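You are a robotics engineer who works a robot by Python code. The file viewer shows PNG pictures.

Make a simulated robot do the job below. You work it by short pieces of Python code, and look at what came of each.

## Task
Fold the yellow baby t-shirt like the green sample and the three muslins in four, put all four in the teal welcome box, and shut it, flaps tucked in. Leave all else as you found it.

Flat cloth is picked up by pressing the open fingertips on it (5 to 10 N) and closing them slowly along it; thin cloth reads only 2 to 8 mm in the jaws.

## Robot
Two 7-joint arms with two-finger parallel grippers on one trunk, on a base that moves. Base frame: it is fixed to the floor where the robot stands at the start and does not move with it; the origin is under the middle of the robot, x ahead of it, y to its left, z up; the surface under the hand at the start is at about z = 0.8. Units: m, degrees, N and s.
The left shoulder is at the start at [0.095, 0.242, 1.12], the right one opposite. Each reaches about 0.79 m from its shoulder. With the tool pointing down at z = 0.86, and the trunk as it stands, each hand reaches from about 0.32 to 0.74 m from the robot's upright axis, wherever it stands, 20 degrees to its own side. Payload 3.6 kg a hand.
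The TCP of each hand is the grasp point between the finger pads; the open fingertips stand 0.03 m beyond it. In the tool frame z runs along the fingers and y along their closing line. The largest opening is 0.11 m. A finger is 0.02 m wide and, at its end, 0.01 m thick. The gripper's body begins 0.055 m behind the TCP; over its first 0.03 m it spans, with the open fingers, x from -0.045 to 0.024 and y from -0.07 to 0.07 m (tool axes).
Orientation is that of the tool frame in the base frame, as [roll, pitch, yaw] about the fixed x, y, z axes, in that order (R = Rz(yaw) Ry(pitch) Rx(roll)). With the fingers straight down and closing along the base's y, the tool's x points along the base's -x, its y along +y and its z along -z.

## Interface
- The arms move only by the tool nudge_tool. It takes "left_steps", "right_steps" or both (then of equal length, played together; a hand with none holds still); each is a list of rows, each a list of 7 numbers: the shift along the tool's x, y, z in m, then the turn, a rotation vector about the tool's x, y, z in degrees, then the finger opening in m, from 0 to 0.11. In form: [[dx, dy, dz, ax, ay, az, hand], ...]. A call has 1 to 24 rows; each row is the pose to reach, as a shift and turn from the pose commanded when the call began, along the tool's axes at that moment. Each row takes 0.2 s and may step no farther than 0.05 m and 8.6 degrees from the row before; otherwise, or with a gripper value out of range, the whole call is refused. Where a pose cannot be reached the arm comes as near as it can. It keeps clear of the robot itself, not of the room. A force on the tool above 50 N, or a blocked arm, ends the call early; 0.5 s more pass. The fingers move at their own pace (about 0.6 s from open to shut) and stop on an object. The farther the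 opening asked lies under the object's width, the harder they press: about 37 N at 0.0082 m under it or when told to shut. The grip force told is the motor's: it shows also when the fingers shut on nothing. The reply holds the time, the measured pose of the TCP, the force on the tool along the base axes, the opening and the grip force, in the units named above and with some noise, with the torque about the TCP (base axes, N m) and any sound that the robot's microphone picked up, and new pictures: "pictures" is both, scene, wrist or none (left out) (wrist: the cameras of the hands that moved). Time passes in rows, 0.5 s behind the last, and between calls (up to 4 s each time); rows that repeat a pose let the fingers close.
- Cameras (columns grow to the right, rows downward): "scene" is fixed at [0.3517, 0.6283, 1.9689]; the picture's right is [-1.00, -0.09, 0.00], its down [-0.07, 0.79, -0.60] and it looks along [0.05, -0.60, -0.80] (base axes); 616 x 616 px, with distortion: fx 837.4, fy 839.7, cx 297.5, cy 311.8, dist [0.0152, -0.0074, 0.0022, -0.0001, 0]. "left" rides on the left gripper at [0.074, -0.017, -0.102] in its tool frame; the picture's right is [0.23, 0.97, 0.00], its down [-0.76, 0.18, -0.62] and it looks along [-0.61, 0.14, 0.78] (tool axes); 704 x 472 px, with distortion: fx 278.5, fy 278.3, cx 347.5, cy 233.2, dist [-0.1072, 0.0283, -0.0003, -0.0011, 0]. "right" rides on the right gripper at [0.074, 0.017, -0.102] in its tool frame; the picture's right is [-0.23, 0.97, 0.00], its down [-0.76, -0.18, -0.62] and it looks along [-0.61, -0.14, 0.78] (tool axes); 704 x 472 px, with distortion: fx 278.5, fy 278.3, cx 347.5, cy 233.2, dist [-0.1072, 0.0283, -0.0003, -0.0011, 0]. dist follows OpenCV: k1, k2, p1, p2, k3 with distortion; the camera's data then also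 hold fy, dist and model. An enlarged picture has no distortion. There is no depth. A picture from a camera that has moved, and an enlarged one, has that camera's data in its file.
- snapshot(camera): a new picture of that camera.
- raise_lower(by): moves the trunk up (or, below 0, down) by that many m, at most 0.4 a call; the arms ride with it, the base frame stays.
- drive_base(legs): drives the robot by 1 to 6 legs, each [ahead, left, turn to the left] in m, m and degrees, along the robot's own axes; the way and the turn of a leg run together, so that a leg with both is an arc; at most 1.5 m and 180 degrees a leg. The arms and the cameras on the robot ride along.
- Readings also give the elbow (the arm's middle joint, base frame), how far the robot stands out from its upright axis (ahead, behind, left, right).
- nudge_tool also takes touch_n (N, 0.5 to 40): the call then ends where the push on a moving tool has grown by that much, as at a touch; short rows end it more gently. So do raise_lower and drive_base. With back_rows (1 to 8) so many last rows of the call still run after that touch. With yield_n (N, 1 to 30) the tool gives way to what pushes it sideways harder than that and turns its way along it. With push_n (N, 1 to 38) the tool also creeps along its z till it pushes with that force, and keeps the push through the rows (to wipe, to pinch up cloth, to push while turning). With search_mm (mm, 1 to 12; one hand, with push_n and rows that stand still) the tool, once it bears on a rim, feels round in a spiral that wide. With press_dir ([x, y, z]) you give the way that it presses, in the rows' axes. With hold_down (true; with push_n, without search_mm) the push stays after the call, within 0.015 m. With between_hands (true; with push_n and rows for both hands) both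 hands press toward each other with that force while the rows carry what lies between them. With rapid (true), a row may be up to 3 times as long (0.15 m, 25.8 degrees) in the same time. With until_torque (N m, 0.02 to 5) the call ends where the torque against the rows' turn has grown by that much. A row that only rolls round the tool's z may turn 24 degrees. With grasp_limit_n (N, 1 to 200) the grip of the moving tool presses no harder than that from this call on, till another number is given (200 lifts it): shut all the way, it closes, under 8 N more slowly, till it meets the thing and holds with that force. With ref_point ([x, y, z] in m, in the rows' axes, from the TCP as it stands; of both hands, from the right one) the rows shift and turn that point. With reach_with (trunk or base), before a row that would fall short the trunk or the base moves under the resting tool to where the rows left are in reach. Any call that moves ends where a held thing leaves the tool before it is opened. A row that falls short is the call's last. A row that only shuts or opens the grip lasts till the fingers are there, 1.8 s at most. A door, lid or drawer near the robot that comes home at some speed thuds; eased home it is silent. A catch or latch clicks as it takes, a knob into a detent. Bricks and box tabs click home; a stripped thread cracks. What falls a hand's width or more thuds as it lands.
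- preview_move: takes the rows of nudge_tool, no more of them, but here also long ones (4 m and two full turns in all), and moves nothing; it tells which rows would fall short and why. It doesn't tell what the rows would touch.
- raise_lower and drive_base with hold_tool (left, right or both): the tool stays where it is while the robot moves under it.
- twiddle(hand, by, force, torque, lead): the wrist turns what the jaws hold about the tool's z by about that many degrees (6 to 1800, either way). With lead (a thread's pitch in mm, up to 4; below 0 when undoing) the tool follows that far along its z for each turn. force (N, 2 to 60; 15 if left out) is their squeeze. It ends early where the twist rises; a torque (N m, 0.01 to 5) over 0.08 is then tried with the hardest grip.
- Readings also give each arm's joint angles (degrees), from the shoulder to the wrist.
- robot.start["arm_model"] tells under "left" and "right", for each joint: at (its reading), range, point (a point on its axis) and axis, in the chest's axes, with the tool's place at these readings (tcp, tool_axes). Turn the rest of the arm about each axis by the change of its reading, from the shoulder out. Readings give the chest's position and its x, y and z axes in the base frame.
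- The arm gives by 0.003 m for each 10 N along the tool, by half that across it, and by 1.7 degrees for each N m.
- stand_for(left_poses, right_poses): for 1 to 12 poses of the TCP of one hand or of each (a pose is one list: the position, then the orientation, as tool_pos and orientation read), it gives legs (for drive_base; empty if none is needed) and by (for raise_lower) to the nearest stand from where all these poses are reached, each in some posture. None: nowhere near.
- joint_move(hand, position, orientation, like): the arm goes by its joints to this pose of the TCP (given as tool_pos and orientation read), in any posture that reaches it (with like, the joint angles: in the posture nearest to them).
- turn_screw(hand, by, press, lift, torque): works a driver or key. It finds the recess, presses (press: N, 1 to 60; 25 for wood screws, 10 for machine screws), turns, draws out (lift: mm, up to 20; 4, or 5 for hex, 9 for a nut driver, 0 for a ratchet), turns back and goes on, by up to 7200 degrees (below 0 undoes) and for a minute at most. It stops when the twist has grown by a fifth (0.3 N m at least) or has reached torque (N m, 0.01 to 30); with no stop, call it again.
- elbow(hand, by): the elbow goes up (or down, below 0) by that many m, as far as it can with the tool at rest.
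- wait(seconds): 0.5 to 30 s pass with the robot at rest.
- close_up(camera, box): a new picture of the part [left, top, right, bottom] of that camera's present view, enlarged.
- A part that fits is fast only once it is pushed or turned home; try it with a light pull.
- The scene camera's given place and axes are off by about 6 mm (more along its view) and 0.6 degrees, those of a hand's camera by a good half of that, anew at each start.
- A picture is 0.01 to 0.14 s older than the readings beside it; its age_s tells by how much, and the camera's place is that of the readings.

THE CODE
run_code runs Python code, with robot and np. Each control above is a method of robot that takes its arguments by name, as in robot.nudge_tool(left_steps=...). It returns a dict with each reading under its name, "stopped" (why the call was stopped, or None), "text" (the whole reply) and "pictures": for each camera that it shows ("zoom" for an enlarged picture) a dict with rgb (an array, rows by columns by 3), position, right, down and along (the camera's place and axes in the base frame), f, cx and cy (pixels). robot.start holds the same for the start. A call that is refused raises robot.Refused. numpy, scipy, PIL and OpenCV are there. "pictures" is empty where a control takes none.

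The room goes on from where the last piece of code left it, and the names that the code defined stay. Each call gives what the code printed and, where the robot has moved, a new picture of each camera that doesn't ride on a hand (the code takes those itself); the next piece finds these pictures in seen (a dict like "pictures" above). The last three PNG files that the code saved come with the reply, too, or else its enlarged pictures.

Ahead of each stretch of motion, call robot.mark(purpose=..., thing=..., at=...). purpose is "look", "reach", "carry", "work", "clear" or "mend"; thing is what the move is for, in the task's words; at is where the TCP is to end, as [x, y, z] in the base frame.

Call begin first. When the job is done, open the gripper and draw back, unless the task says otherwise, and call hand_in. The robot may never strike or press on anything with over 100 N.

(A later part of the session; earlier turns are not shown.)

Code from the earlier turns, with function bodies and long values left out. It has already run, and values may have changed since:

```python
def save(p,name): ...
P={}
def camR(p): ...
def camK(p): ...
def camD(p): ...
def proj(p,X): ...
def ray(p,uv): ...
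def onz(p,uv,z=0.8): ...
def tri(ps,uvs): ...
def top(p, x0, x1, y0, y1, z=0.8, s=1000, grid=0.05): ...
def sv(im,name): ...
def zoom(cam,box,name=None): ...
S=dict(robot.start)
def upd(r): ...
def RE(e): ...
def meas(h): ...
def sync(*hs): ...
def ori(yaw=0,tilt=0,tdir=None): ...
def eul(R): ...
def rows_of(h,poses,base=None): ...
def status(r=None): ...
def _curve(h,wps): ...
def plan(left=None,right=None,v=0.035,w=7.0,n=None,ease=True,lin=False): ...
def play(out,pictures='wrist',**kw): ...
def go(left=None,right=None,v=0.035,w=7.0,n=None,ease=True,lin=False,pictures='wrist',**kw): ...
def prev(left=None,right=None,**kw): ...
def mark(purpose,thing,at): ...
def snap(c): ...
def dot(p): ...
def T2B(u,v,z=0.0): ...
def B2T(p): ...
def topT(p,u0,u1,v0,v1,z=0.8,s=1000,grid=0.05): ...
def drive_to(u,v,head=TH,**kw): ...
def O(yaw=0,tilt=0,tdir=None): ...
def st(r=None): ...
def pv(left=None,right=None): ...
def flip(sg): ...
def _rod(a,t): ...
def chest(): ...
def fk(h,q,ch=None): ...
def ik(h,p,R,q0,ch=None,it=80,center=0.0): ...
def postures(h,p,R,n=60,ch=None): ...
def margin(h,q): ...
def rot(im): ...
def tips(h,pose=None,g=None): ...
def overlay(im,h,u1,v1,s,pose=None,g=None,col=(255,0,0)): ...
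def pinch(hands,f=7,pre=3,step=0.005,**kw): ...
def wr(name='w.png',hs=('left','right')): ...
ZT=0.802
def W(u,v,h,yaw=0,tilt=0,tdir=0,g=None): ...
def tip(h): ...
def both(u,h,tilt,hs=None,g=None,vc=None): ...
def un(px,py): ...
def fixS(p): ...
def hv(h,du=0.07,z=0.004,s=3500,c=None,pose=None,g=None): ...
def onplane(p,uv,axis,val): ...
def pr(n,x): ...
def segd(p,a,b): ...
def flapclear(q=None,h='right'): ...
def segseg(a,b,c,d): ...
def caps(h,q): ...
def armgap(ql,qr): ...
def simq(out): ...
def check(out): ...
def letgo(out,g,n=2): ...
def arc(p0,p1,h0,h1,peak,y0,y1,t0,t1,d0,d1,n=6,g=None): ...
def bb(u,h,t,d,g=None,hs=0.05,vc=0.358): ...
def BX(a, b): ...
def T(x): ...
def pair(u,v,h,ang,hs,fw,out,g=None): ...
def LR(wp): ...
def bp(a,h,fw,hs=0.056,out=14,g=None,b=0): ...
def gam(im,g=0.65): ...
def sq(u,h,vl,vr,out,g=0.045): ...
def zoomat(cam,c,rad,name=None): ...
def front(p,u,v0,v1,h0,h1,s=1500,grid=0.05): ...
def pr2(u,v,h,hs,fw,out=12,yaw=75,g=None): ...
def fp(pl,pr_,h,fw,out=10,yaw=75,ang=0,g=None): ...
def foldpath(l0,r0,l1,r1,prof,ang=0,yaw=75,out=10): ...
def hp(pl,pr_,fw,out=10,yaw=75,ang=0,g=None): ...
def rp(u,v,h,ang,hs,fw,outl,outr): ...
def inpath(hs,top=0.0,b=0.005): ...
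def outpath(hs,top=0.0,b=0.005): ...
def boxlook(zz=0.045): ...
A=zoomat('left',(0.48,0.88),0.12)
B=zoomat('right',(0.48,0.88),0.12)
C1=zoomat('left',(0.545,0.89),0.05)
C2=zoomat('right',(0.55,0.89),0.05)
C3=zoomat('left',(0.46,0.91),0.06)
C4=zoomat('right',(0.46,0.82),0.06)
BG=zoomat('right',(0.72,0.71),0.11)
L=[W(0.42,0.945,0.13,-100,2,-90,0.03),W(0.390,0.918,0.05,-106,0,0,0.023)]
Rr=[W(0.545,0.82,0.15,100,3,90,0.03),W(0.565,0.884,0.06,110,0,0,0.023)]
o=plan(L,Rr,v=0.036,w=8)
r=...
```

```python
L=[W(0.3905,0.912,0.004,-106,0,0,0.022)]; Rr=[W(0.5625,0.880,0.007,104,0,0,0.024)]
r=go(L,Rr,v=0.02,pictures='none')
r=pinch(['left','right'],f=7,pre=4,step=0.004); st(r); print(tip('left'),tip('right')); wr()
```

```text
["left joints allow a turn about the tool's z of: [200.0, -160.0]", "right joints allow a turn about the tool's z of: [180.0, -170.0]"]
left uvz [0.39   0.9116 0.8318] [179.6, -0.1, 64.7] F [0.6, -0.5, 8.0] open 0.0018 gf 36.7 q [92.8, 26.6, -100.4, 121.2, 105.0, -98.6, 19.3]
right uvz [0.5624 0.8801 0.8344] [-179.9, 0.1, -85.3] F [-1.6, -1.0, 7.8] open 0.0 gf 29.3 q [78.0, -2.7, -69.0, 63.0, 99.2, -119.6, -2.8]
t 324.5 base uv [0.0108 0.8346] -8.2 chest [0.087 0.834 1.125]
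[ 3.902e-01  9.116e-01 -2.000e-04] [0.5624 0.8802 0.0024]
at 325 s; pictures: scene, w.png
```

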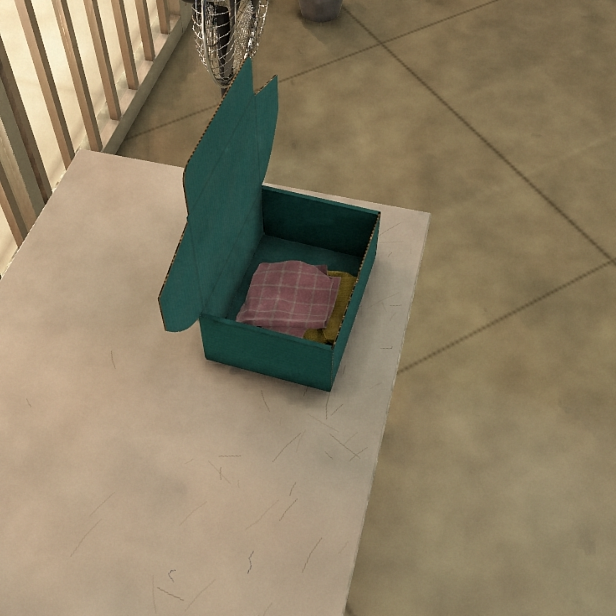

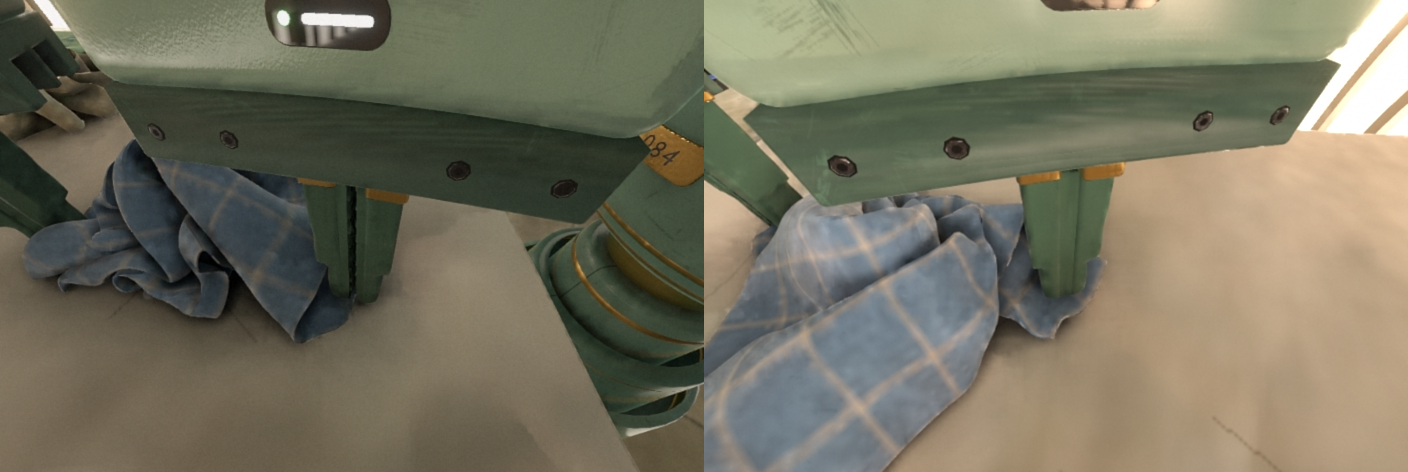

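```python
mark('mend','blue muslin',W(0.565,0.88,0.003)[0])
r=go(right=[W(0.563,0.880,0.02,104,0,0,0.0),W(0.566,0.880,0.04,104,0,0,0.032)],v=0.02); st(r)
C1=zoomat('right',(0.565,0.88),0.05)
sv(gam(np.hstack([rot(C1['rgb'])[:470],overlay(topT(C1,0.505,0.625,0.82,0.94,z=ZT+0.003,s=4000,grid=0.02),'right',0.625,0.94,4000)[:470]]),0.7),'t1.png')
```

```text
["right joints allow a turn about the tool's z of: [180.0, -170.0]"]
left uvz [0.3901 0.9116 0.8318] [179.5, 0.0, 64.7] F [-0.2, -0.5, 8.7] open 0.0018 gf 37.2 q [92.8, 26.6, -100.4, 121.3, 105.0, -98.5, 19.3]
right uvz [0.5661 0.8794 0.8687] [-180.0, 0.1, -85.3] F [-0.3, 0.0, -0.1] open 0.032 gf 0.1 q [81.8, -2.4, -68.5, 64.1, 105.0, -124.1, 0.7]
t 326.0 base uv [0.0108 0.8346] -8.2 chest [0.088 0.835 1.125]
at 326 s; pictures: scene, t1.png
```

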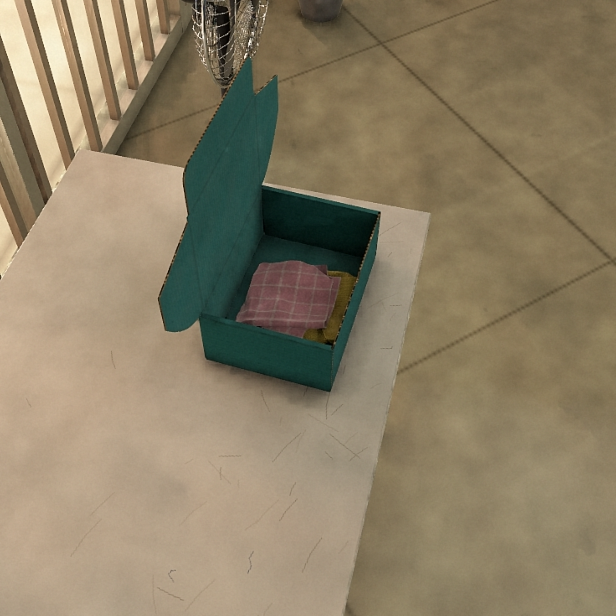

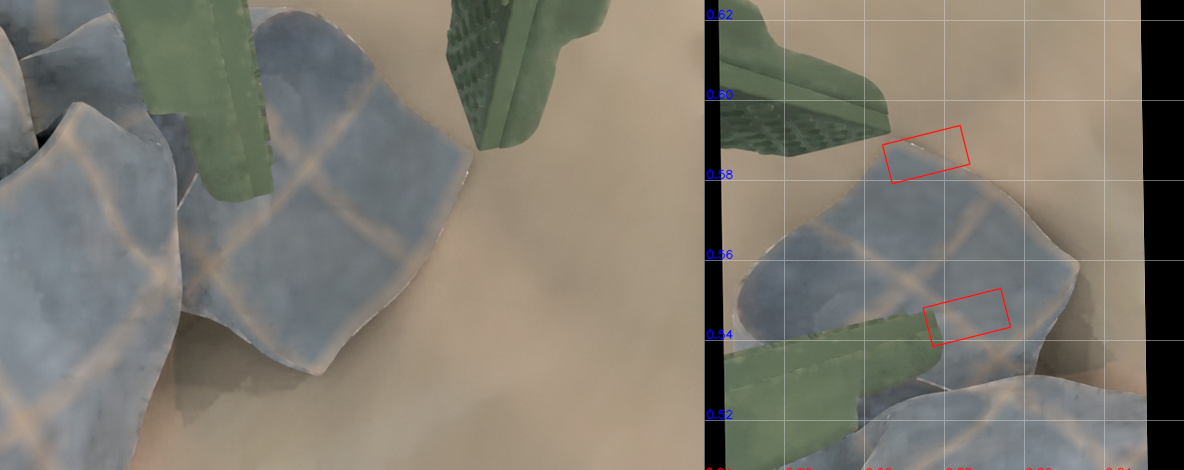

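```python
snap('left');snap('right')
st()
print(tip('left'),tip('right'))
wr()
```

```text
left uvz [0.3901 0.9116 0.8318] [179.5, 0.0, 64.7] F [-0.2, -0.5, 8.7] open 0.0018 gf 37.2 q [92.8, 26.6, -100.4, 121.3, 105.0, -98.5, 19.3]
right uvz [0.5661 0.8794 0.8687] [-180.0, 0.1, -85.3] F [-0.3, 0.0, -0.1] open 0.032 gf 0.1 q [81.8, -2.4, -68.5, 64.1, 105.0, -124.1, 0.7]
t 326.0 base uv [0.0108 0.8346] -8.2 chest [0.088 0.835 1.125]
[ 3.904e-01  9.116e-01 -2.000e-04] [0.5661 0.8795 0.0367]
at 326 s; pictures: w.png
```

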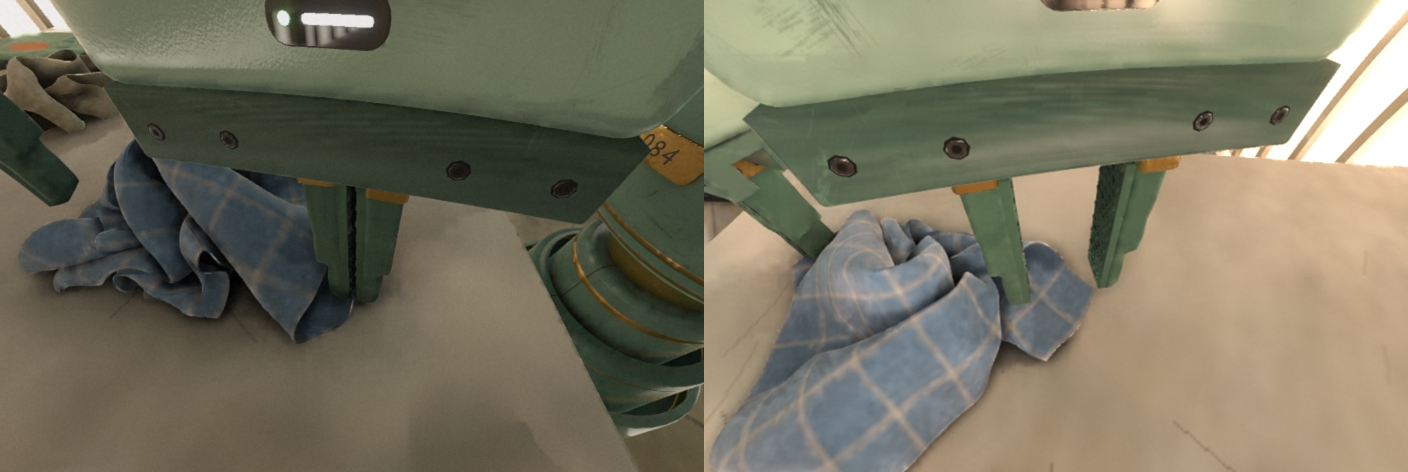

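```python
zr=zoomat('right',(0.565,0.885,0.005),0.06)
zl=zoomat('left',(0.565,0.885,0.005),0.06)
sv(gam(np.hstack([rot(zr['rgb'])[:470],rot(zl['rgb'])[:470]])),'z2.png')
a=overlay(topT(zr,0.50,0.63,0.82,0.95,z=ZT+0.004,s=5000,grid=0.02),'right',0.63,0.95,5000)
b=overlay(topT(zl,0.50,0.63,0.82,0.95,z=ZT+0.004,s=5000,grid=0.02),'right',0.63,0.95,5000)
sv(gam(np.hstack([a,b])),'t1.png')
a=topT(P['right'],0.33,0.68,0.72,1.04,z=ZT+0.004,s=2000,grid=0.05)
b=topT(P['left'],0.33,0.68,0.72,1.04,z=ZT+0.004,s=2000,grid=0.05)
sv(gam(np.hstack([a,b])),'t2.png')
```

```text
at 326 s; pictures: z2.png, t1.png, t2.png
```

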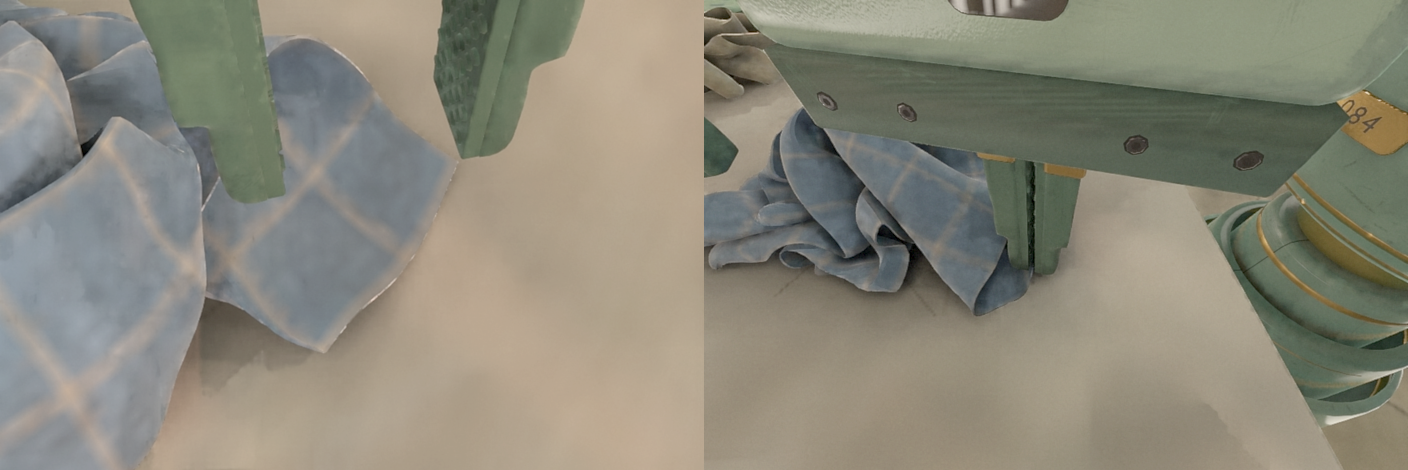

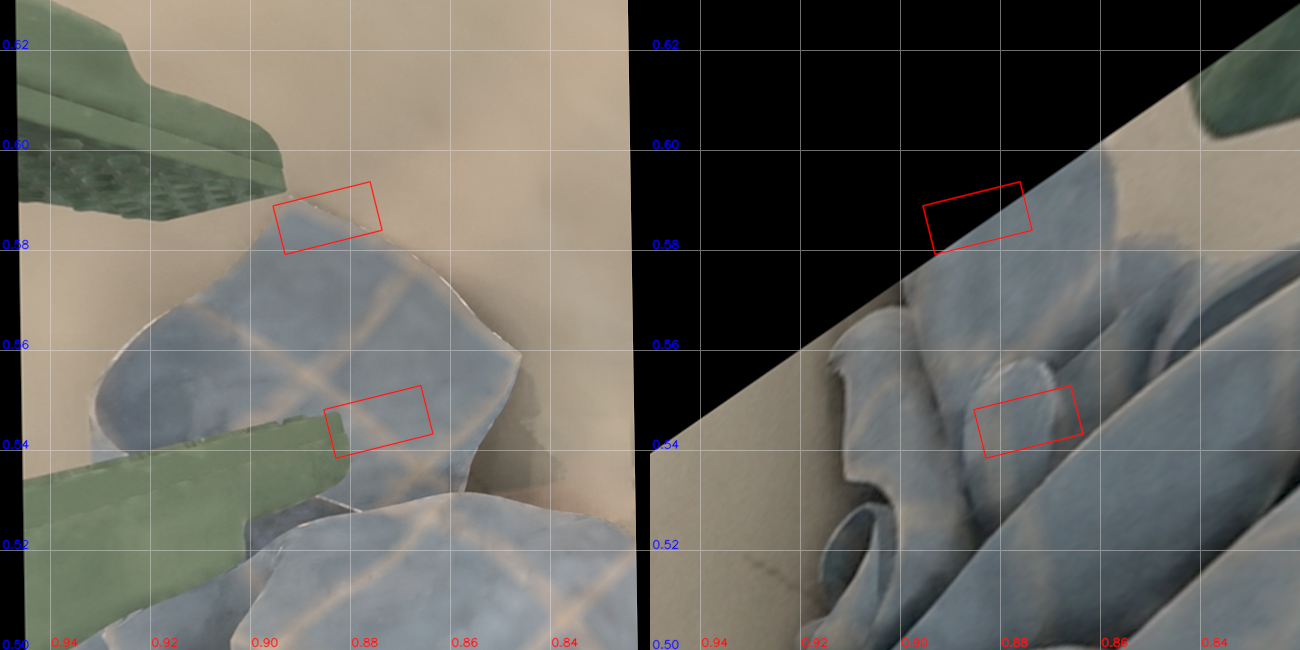

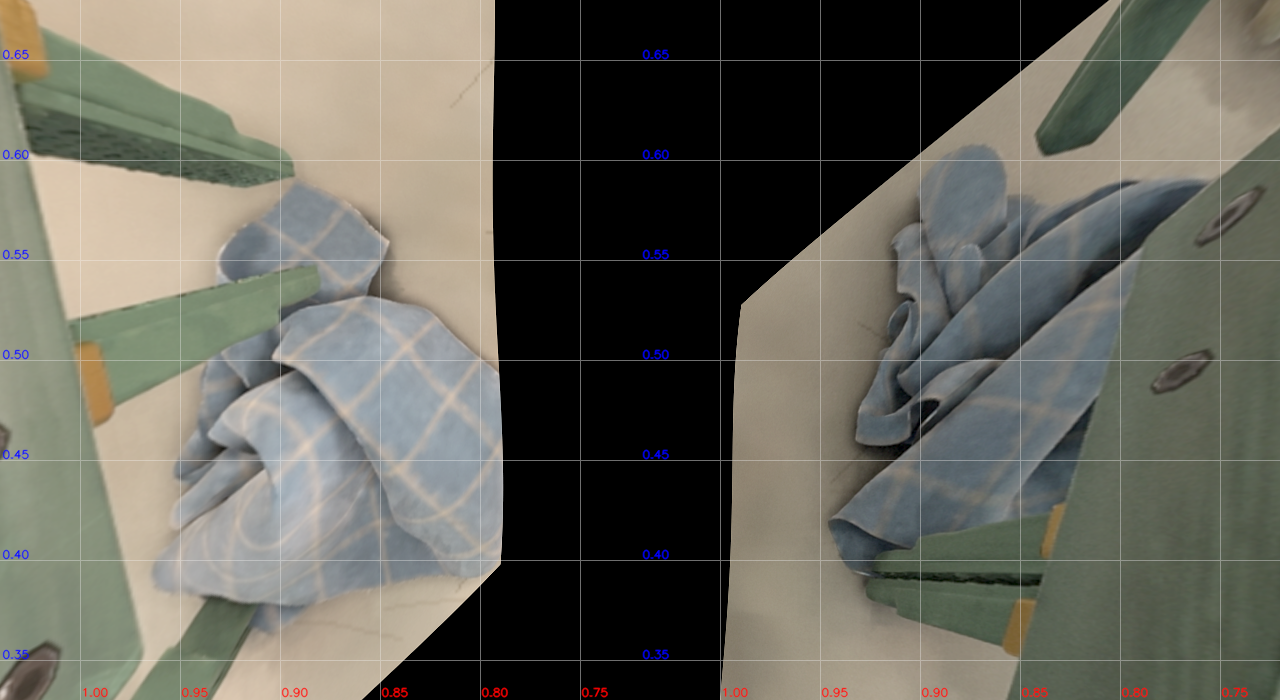

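```python
wp=[W(0.5595,0.8865,0.020,100,g=0.031),W(0.5585,0.8875,0.007,99,g=0.031)]
mark('mend','blue muslin',wp[-1][0])
r=go(right=wp,v=0.015)
print(tip('right'),S['right_wrist_force'])
r=pinch(['right'],f=8,pre=4,step=0.004)
st(r); print(tip('right'))
snap('left'); wr()
```

```text
[0.5586 0.8871 0.0038] [-0.6, 0.1, 2.1]
["right joints allow a turn about the tool's z of: [170.0, -170.0]"]
left uvz [0.3899 0.9116 0.8318] [179.5, -0.1, 64.7] F [0.5, -0.5, 8.1] open 0.0018 gf 36.5 q [92.8, 26.7, -100.4, 121.3, 104.9, -98.5, 19.3]
right uvz [0.5585 0.8874 0.8358] [179.9, -0.1, -90.2] F [-1.7, -1.0, 7.2] open 0.0026 gf 36.7 q [78.6, -3.7, -69.9, 62.4, 99.8, -119.5, 3.0]
t 331.5 base uv [0.0108 0.8346] -8.2 chest [0.087 0.834 1.125]
[0.5585 0.8874 0.0038]
at 332 s; pictures: scene, w.png
```

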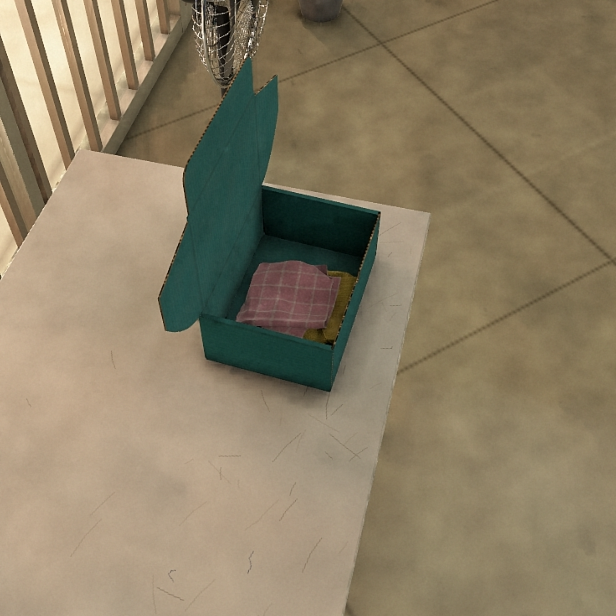

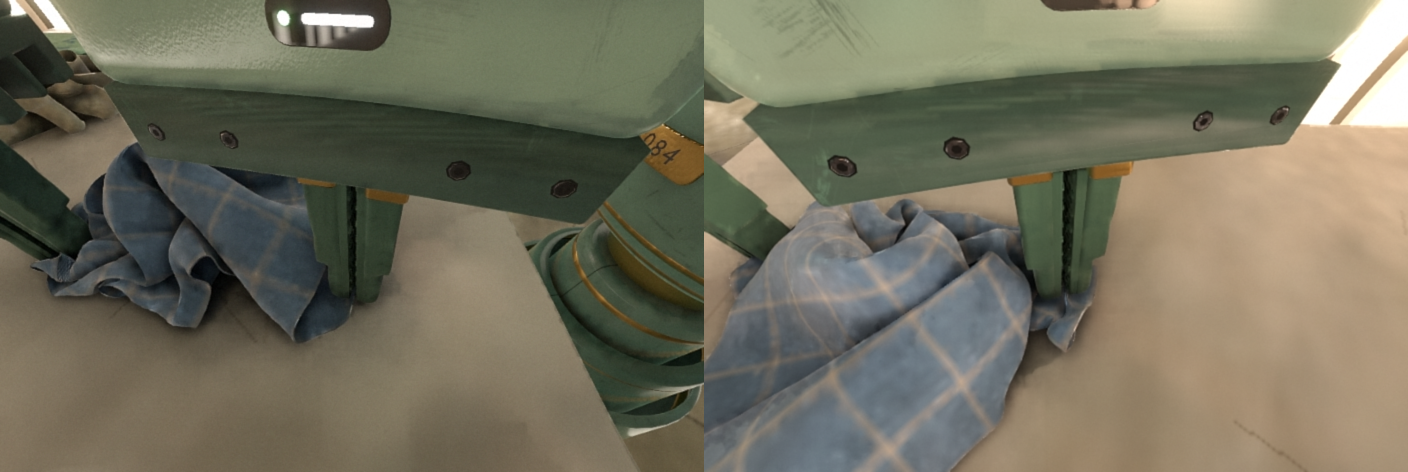

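```python
f=pr2(0.46,0.835,0.365,0.125,10)
L=[W(0.392,0.935,0.07,-102),W(0.42,0.96,0.21,-86,6,-50),f[0]]
R=[W(0.555,0.855,0.07,95),W(0.52,0.765,0.21,82,6,50),f[1]]
out=plan(L,R,v=0.03); check(out); prev(L,R,v=0.03)
```

```text
arm gap (np.float64(0.013), 5, 5) row 0 flap 0.394 ikerr 0.0
16 rows: every row is in reach
at 332 s; pictures: scene
```

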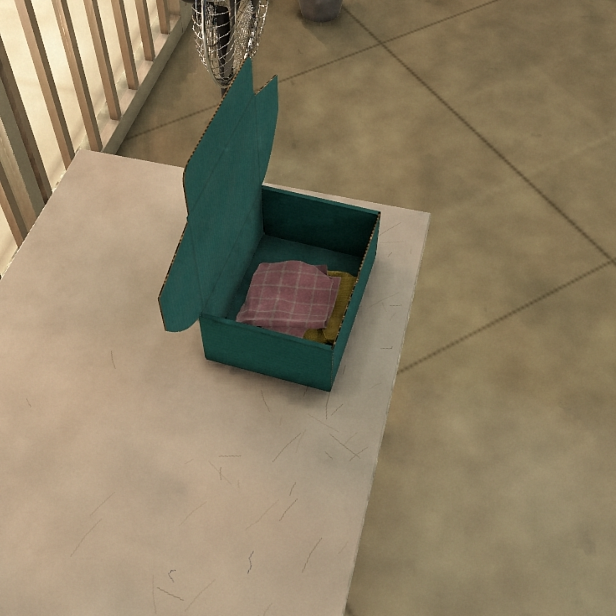

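```python
mark('carry','blue muslin',f[0][0])
r=play(out); st(r); print(tip('left'),tip('right'))
wr()
```

```text
["left joints allow a turn about the tool's z of: [230.0, -160.0]", "right joints allow a turn about the tool's z of: [160.0, -230.0]"]
left uvz [0.4569 0.967  1.192 ] [173.6, 13.9, 94.7] F [-0.8, 0.1, -0.8] open 0.0018 gf 37.1 q [138.6, 38.3, -87.5, 103.4, 156.7, -112.4, 30.5]
right uvz [0.4546 0.7038 1.1919] [-173.2, 13.9, -113.4] F [-0.5, 0.1, -0.3] open 0.0026 gf 36.9 q [125.1, 39.0, -68.7, 106.4, 159.4, -130.0, 48.9]
t 335.8 base uv [0.0108 0.8346] -8.2 chest [0.088 0.835 1.124]
[0.4619 0.9608 0.3611] [0.4598 0.7099 0.361 ]
at 336 s; pictures: scene, w.png
```

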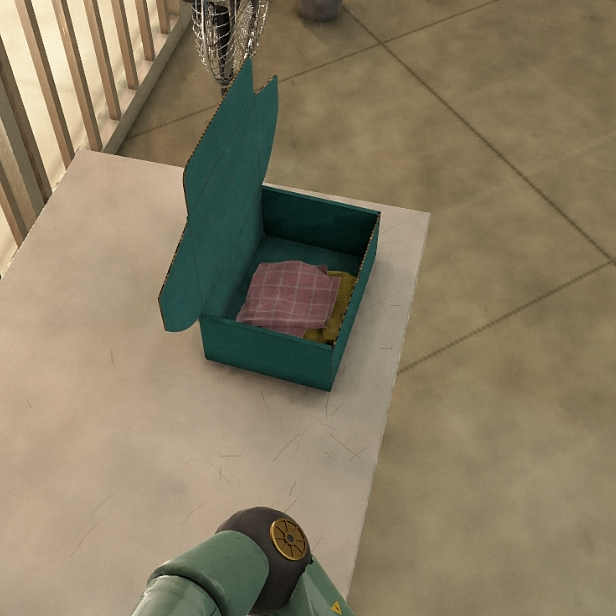

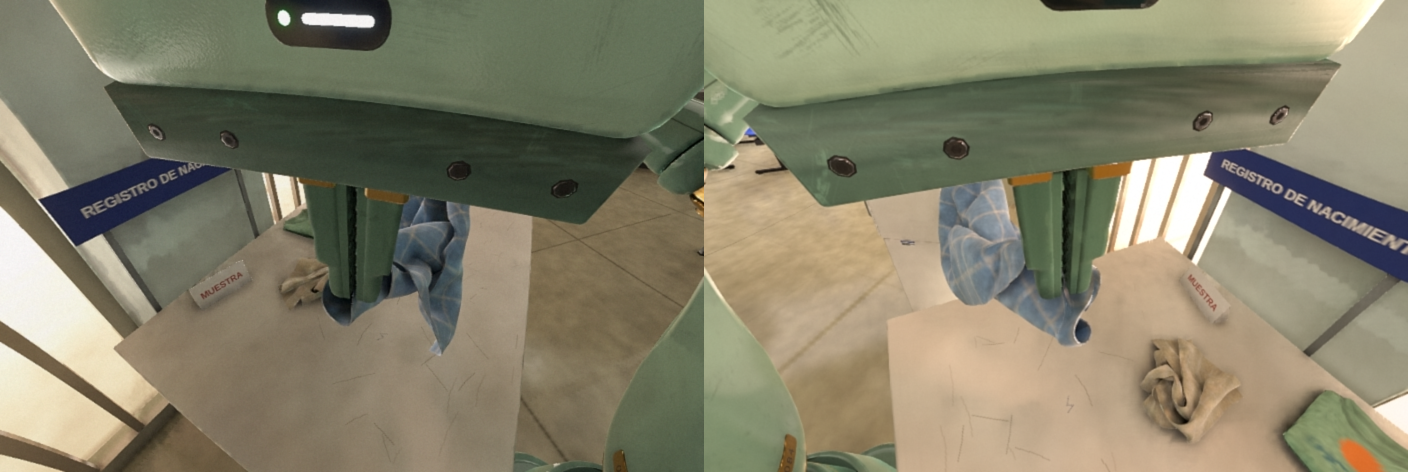

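```python
zl=zoom('left',[703-500,471-380,703-290,471-170]); zr=zoom('right',[703-420,471-370,703-210,471-160])
sv(gam(np.hstack([rot(zl['rgb']),rot(zr['rgb'])])),'z2.png')
print(zl['rgb'].shape)
```

```text
(474, 704, 3)
at 338 s; pictures: z2.png
```

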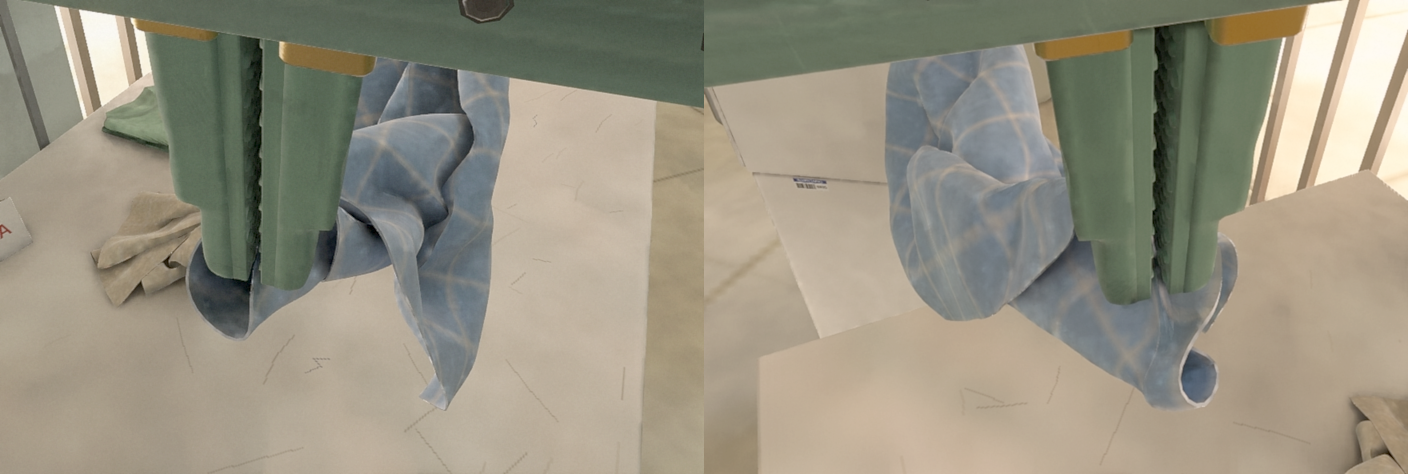

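```python
mark('carry','blue muslin',T2B(0.475,0.55,1.19))
r=drive_to(0.025,0.42); st(r); print(tip('left'),tip('right'))
p=snap('scene'); snap('left'); snap('right'); wr()
z=zoom('scene',[100,380,420,616],'z1.png')
```

```text
left uvz [0.4758 0.5427 1.1916] [173.7, 14.0, 93.9] F [-0.8, -0.1, -0.4] open 0.0018 gf 37.3 q [138.6, 38.4, -87.5, 103.5, 156.6, -112.2, 30.8]
right uvz [0.4675 0.2796 1.1922] [-173.2, 13.9, -114.7] F [-0.4, 0.0, -0.1] open 0.0026 gf 37.0 q [125.1, 38.9, -68.7, 106.4, 159.4, -130.0, 48.9]
t 341.3 base uv [0.025 0.417] -9.3 chest [0.104 0.418 1.124]
[0.4807 0.5365 0.3607] [0.4728 0.2856 0.3613]
at 342 s; pictures: scene, w.png, z1.png
```

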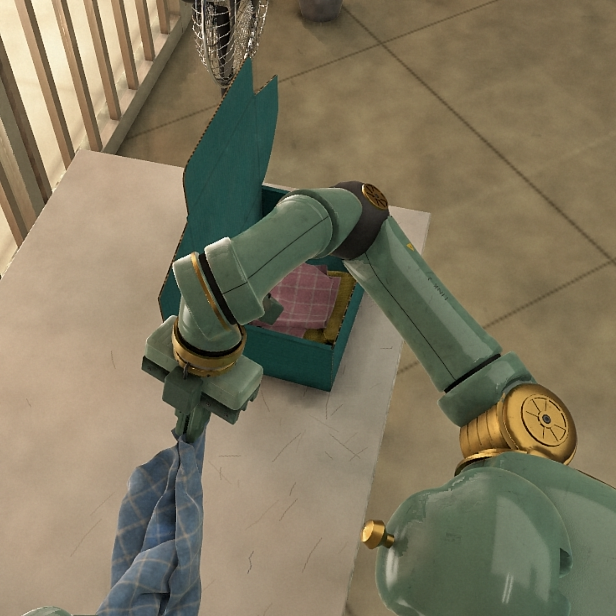

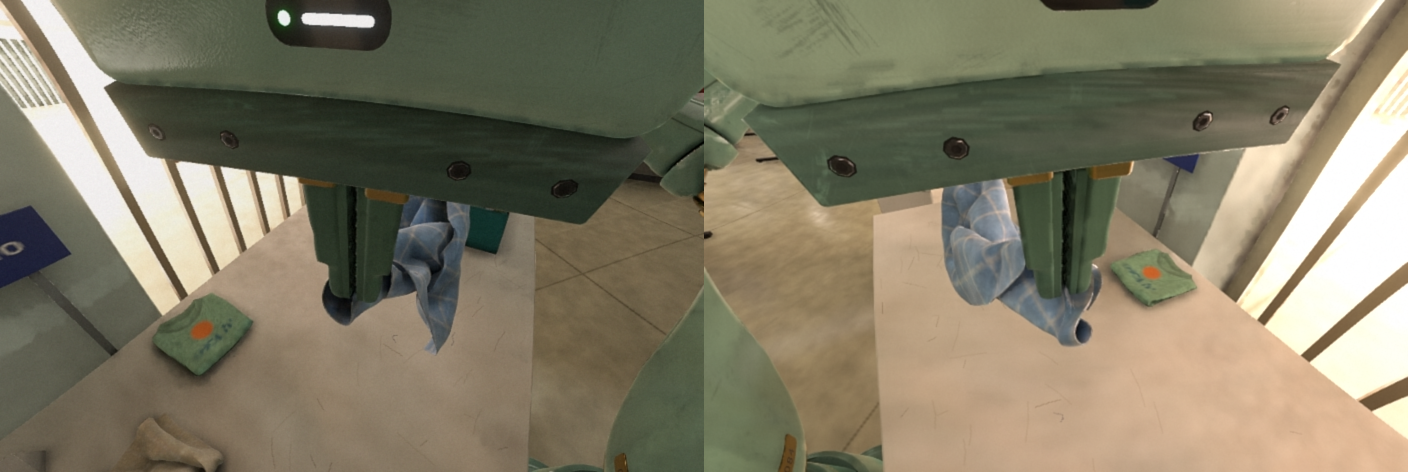

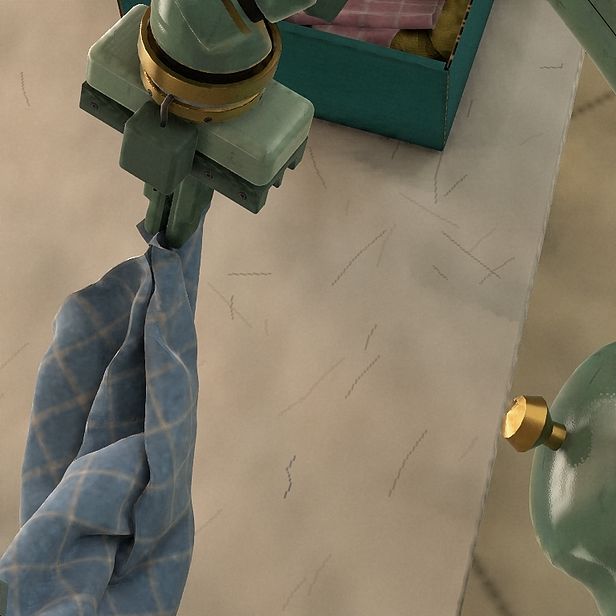

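```python
f=pr2(0.50,0.44,0.33,0.165,5)
L=[f[0]];R=[f[1]]
out=plan(L,R,v=0.015); check(out)
mark('work','blue muslin',f[0][0])
r=play(out); st(r); print(tip('left'),tip('right'))
wr()
z=zoom('scene',[60,380,380,616],'z1.png')
```

```text
arm gap (np.float64(0.164), 8, 8) row 0 flap 0.151 ikerr 0.0001
["left joints allow a turn about the tool's z of: [220.0, -170.0]", "right joints allow a turn about the tool's z of: [170.0, -220.0]"]
left uvz [0.4972 0.6113 1.1616] [178.4, 13.0, 95.6] F [-0.9, -0.8, -0.9] open 0.0018 gf 37.1 q [134.1, 47.2, -89.5, 101.9, 158.5, -117.2, 24.0]
right uvz [0.4966 0.268  1.1614] [-178.1, 12.7, -113.9] F [-0.2, 0.9, 0.2] open 0.0026 gf 37.5 q [119.3, 39.1, -69.5, 101.4, 158.4, -131.2, 42.4]
t 345.0 base uv [0.025  0.4172] -9.3 chest [0.104 0.418 1.124]
[0.4998 0.605  0.3304] [0.4992 0.2741 0.3302]
at 346 s; pictures: scene, w.png, z1.png
```

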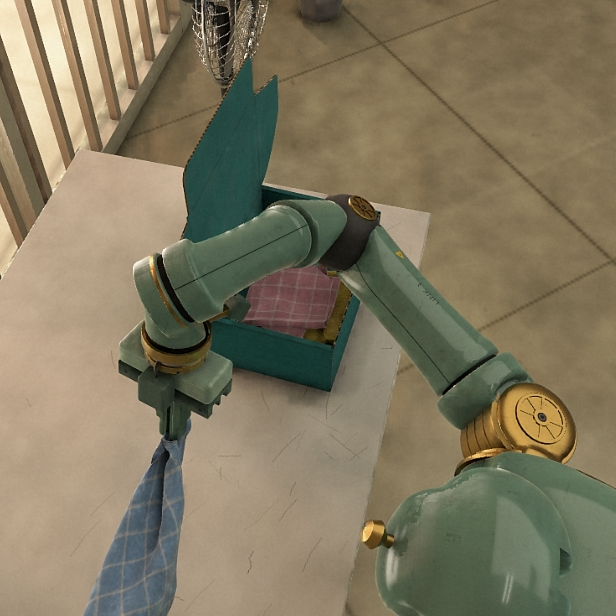

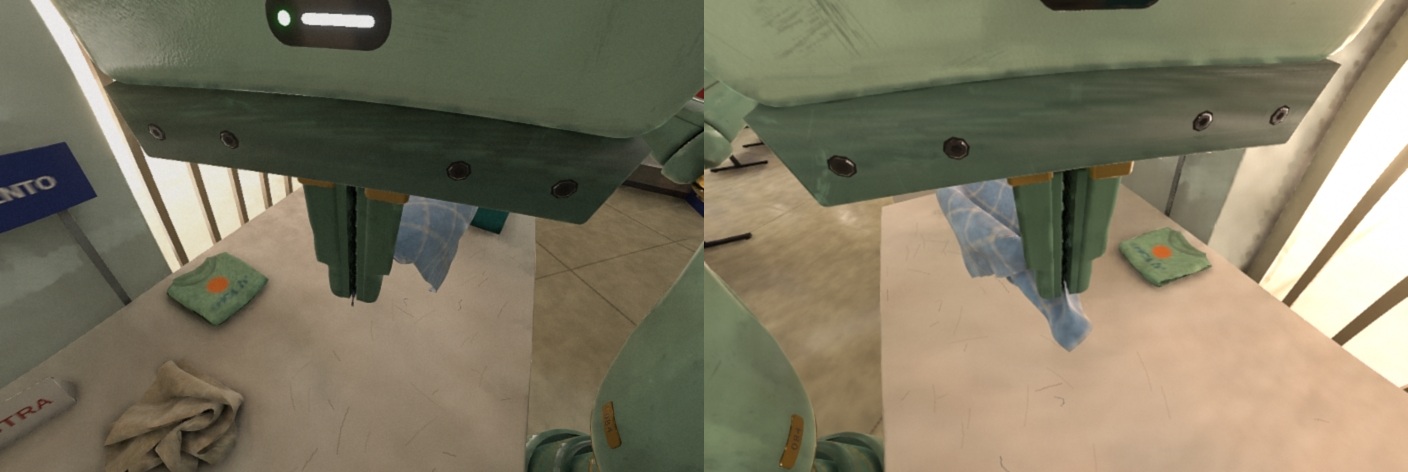

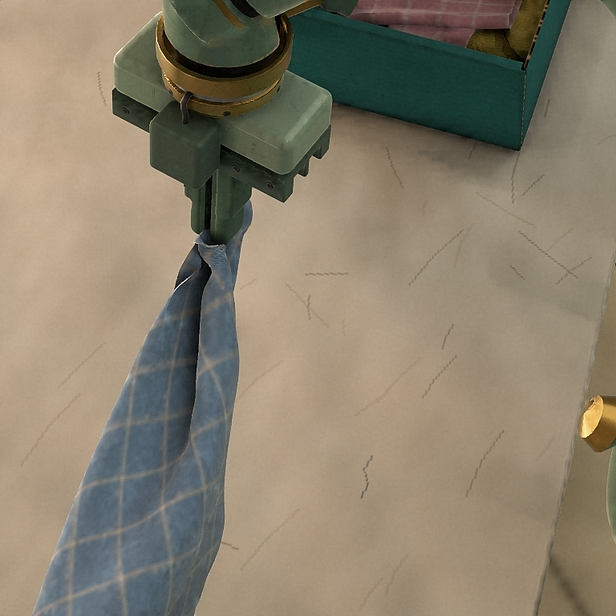

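```python
zl=zoom('left',[703-520,471-330,703-300,471-170]); zr=zoom('right',[703-430,471-360,703-190,471-170])
sv(gam(np.hstack([rot(zl['rgb'])[:470],rot(zr['rgb'])[:470]])),'z2.png')
pl,pr_=P['left'],P['right']
for a,b in [((435,293),(975-704,277)),((400,263),(1000-704,277)),((435,293),(1000-704,277)),((400,263),(975-704,277))]:
    X,e=tri([pl,pr_],[un(*a),un(*b)]); print(a,b,T(X),e)
```

```text
(435, 293) (271, 277) [0.467 0.454 0.182] [0.001, 0.001]
(400, 263) (296, 277) [0.508 0.434 0.189] [0.0125, 0.0125]
(435, 293) (296, 277) [0.482 0.444 0.175] [0.0159, 0.0159]
(400, 263) (271, 277) [0.492 0.443 0.198] [0.0257, 0.0257]
at 346 s; pictures: z2.png
```

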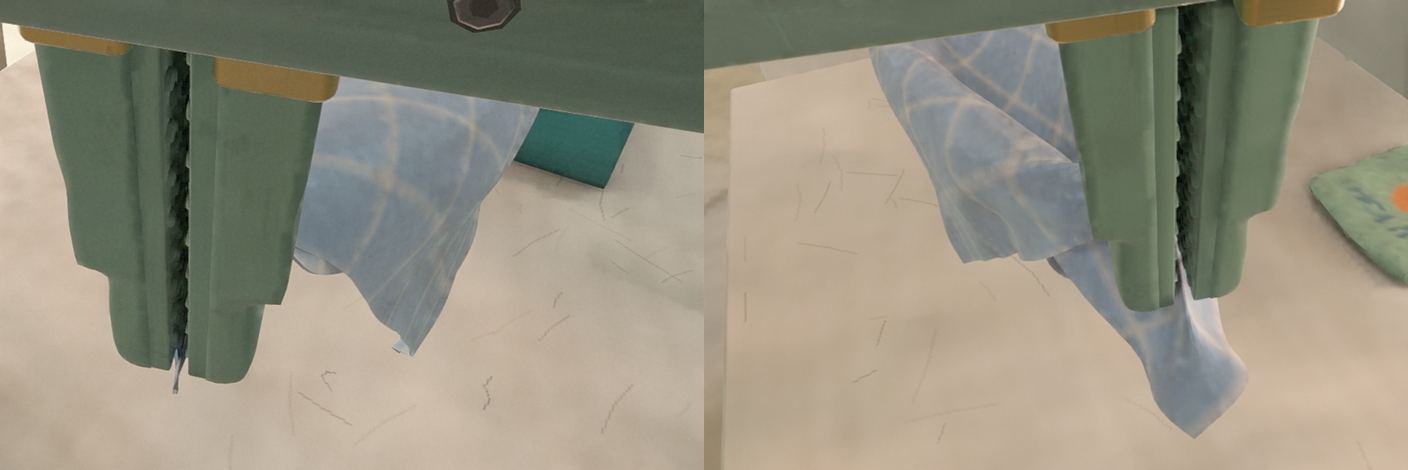

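```python
wp=[pr2(0.445,0.44,0.25,0.163,3),pr2(0.43,0.44,0.165,0.162,0),pr2(0.475,0.44,0.105,0.162,0),pr2(0.535,0.44,0.06,0.162,0),pr2(0.58,0.44,0.028,0.16,0)]
L,R=LR(wp)
out=plan(L,R,v=0.028); check(out); prev(L,R,v=0.028)
```

```text
arm gap (np.float64(0.226), 8, 8) row 14 flap 0.062 ikerr 0.0
15 rows: every row is in reach
at 346 s; pictures: scene
```

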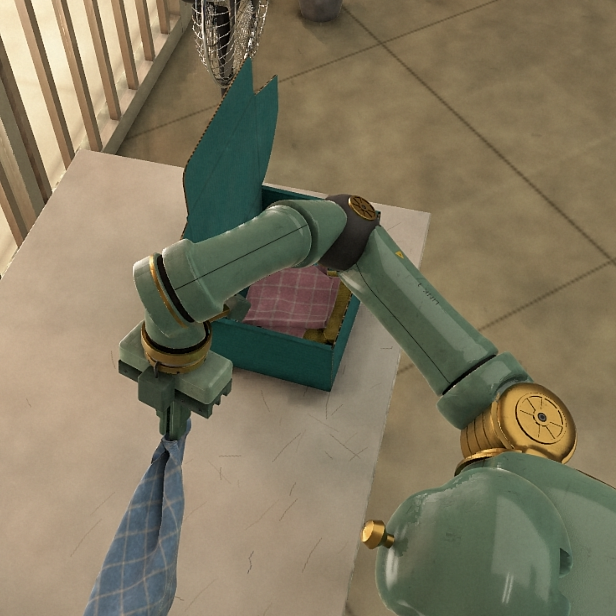

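```python
mark('work','blue muslin',wp[-1][0][0])
r=play(out); st(r); print(tip('left'),tip('right'))
wr()
a=topT(P['right'],0.33,0.68,0.24,0.64,z=ZT+0.004,s=1700,grid=0.05)
b=topT(P['left'],0.33,0.68,0.24,0.64,z=ZT+0.004,s=1700,grid=0.05)
sv(gam(np.hstack([b,a])),'t2.png')
```

```text
["left joints allow a turn about the tool's z of: [180.0, -200.0]", "right joints allow a turn about the tool's z of: [170.0, -190.0]"]
left uvz [0.5804 0.6061 0.8589] [-176.9, 11.4, 96.1] F [-0.5, 0.0, -0.2] open 0.0018 gf 36.7 q [93.8, 41.3, -91.5, 90.7, 117.5, -88.4, -0.7]
right uvz [0.5789 0.2734 0.8599] [177.0, 11.6, -114.6] F [-0.6, 0.2, 0.0] open 0.0026 gf 37.1 q [75.7, 32.9, -64.7, 90.4, 110.7, -109.9, 11.9]
t 349.1 base uv [0.025  0.4172] -9.3 chest [0.104 0.418 1.124]
[0.5804 0.5999 0.0275] [0.579  0.2797 0.0286]
at 349 s; pictures: scene, w.png, t2.png
```

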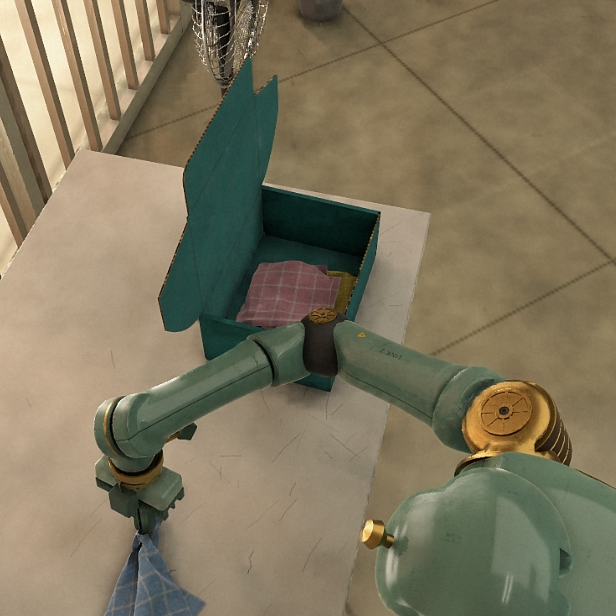

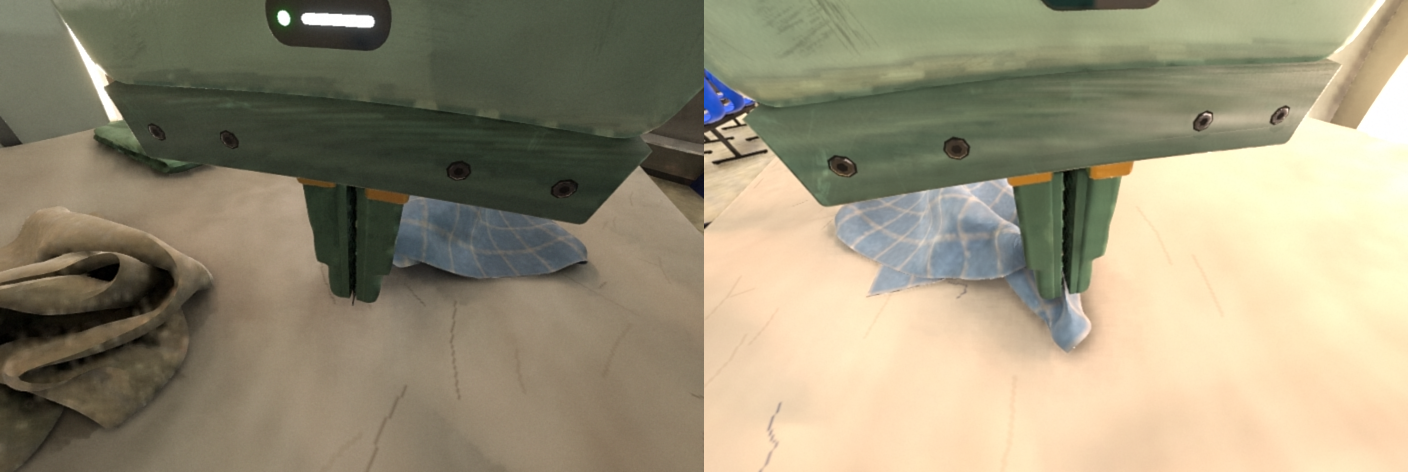

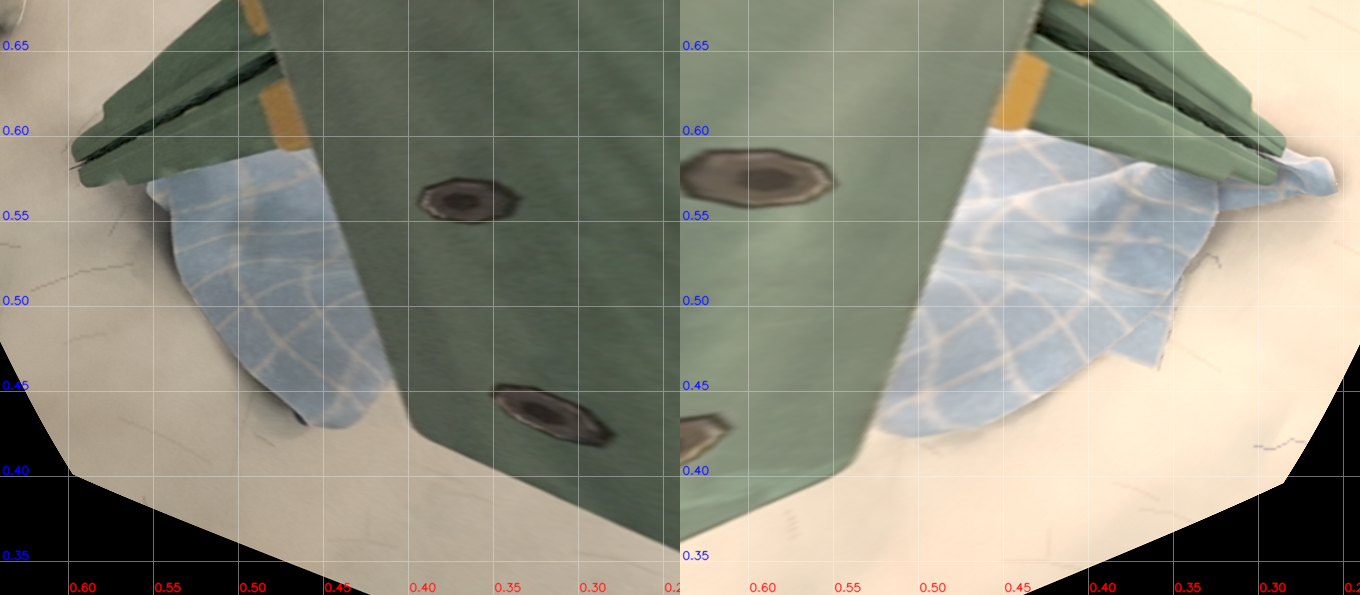

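```python
zl=zoom('left',[703-610,471-310,703-380,471-170]); zr=zoom('right',[703-340,471-320,703-110,471-170])
sv(np.hstack([gam(rot(zl['rgb'])[:470]),gam(rot(zr['rgb'])[:470],1.5)]),'z2.png')
z=zoom('scene',[90,510,230,616],'z1.png')
```

```text
at 349 s; pictures: z2.png, z1.png
```

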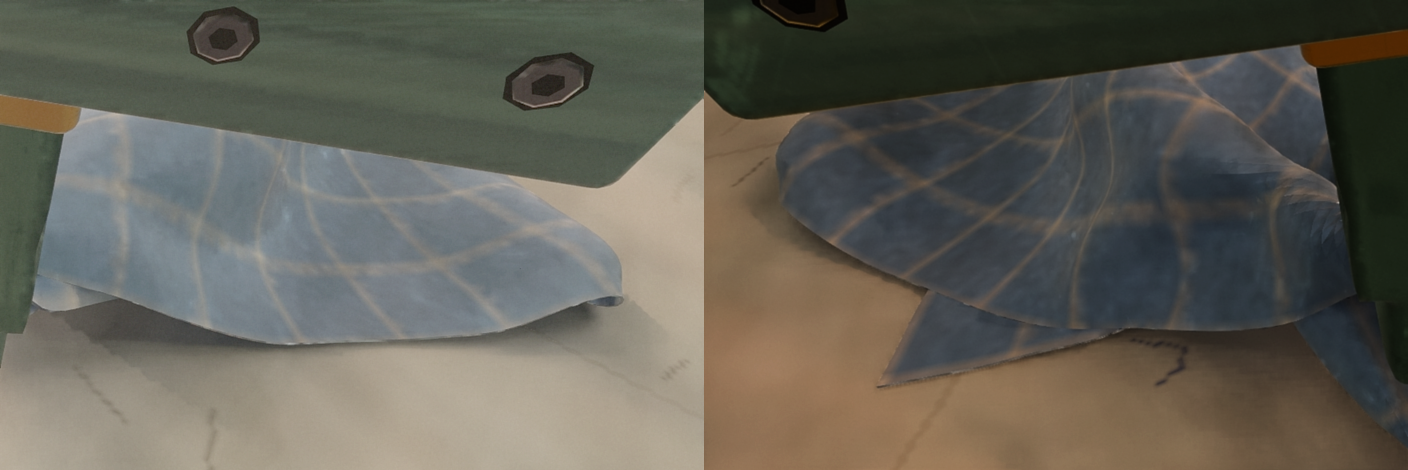

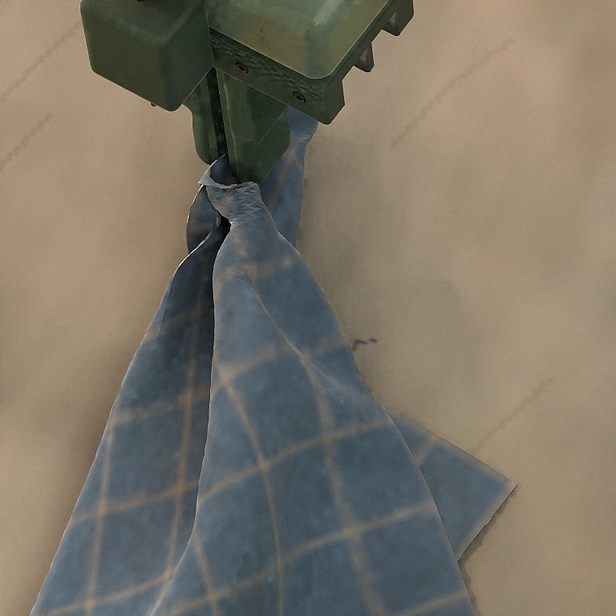

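```python
R=[W(0.585,0.30,0.085,78,10,90),W(0.60,0.37,0.12,84,8,90),W(0.615,0.435,0.075,90,6,90)]
out=plan(None,R,v=0.028); check(out)
mark('work','blue muslin',R[-1][0])
r=play(out); st(r); print(tip('left'),tip('right'))
snap('left');wr()
z=zoom('scene',[90,500,240,616],'z1.png')
```

```text
arm gap (np.float64(0.063), 8, 8) row 8 flap 0.062 ikerr 0.0
["right joints allow a turn about the tool's z of: [200.0, -180.0]"]
left uvz [0.5795 0.6062 0.8594] [-176.8, 11.8, 96.0] F [-0.5, -0.1, -0.3] open 0.0018 gf 36.9 q [94.6, 41.6, -92.5, 91.2, 117.8, -87.2, -1.2]
right uvz [0.6143 0.4322 0.907 ] [-179.7, 6.0, -99.2] F [-0.4, -0.2, 0.1] open 0.0026 gf 37.1 q [88.3, 2.2, -69.5, 62.2, 110.7, -117.3, 5.3]
t 351.4 base uv [0.025  0.4172] -9.3 chest [0.104 0.419 1.124]
[0.5795 0.5999 0.0281] [0.6145 0.4353 0.0752]
at 352 s; pictures: scene, w.png, z1.png
```

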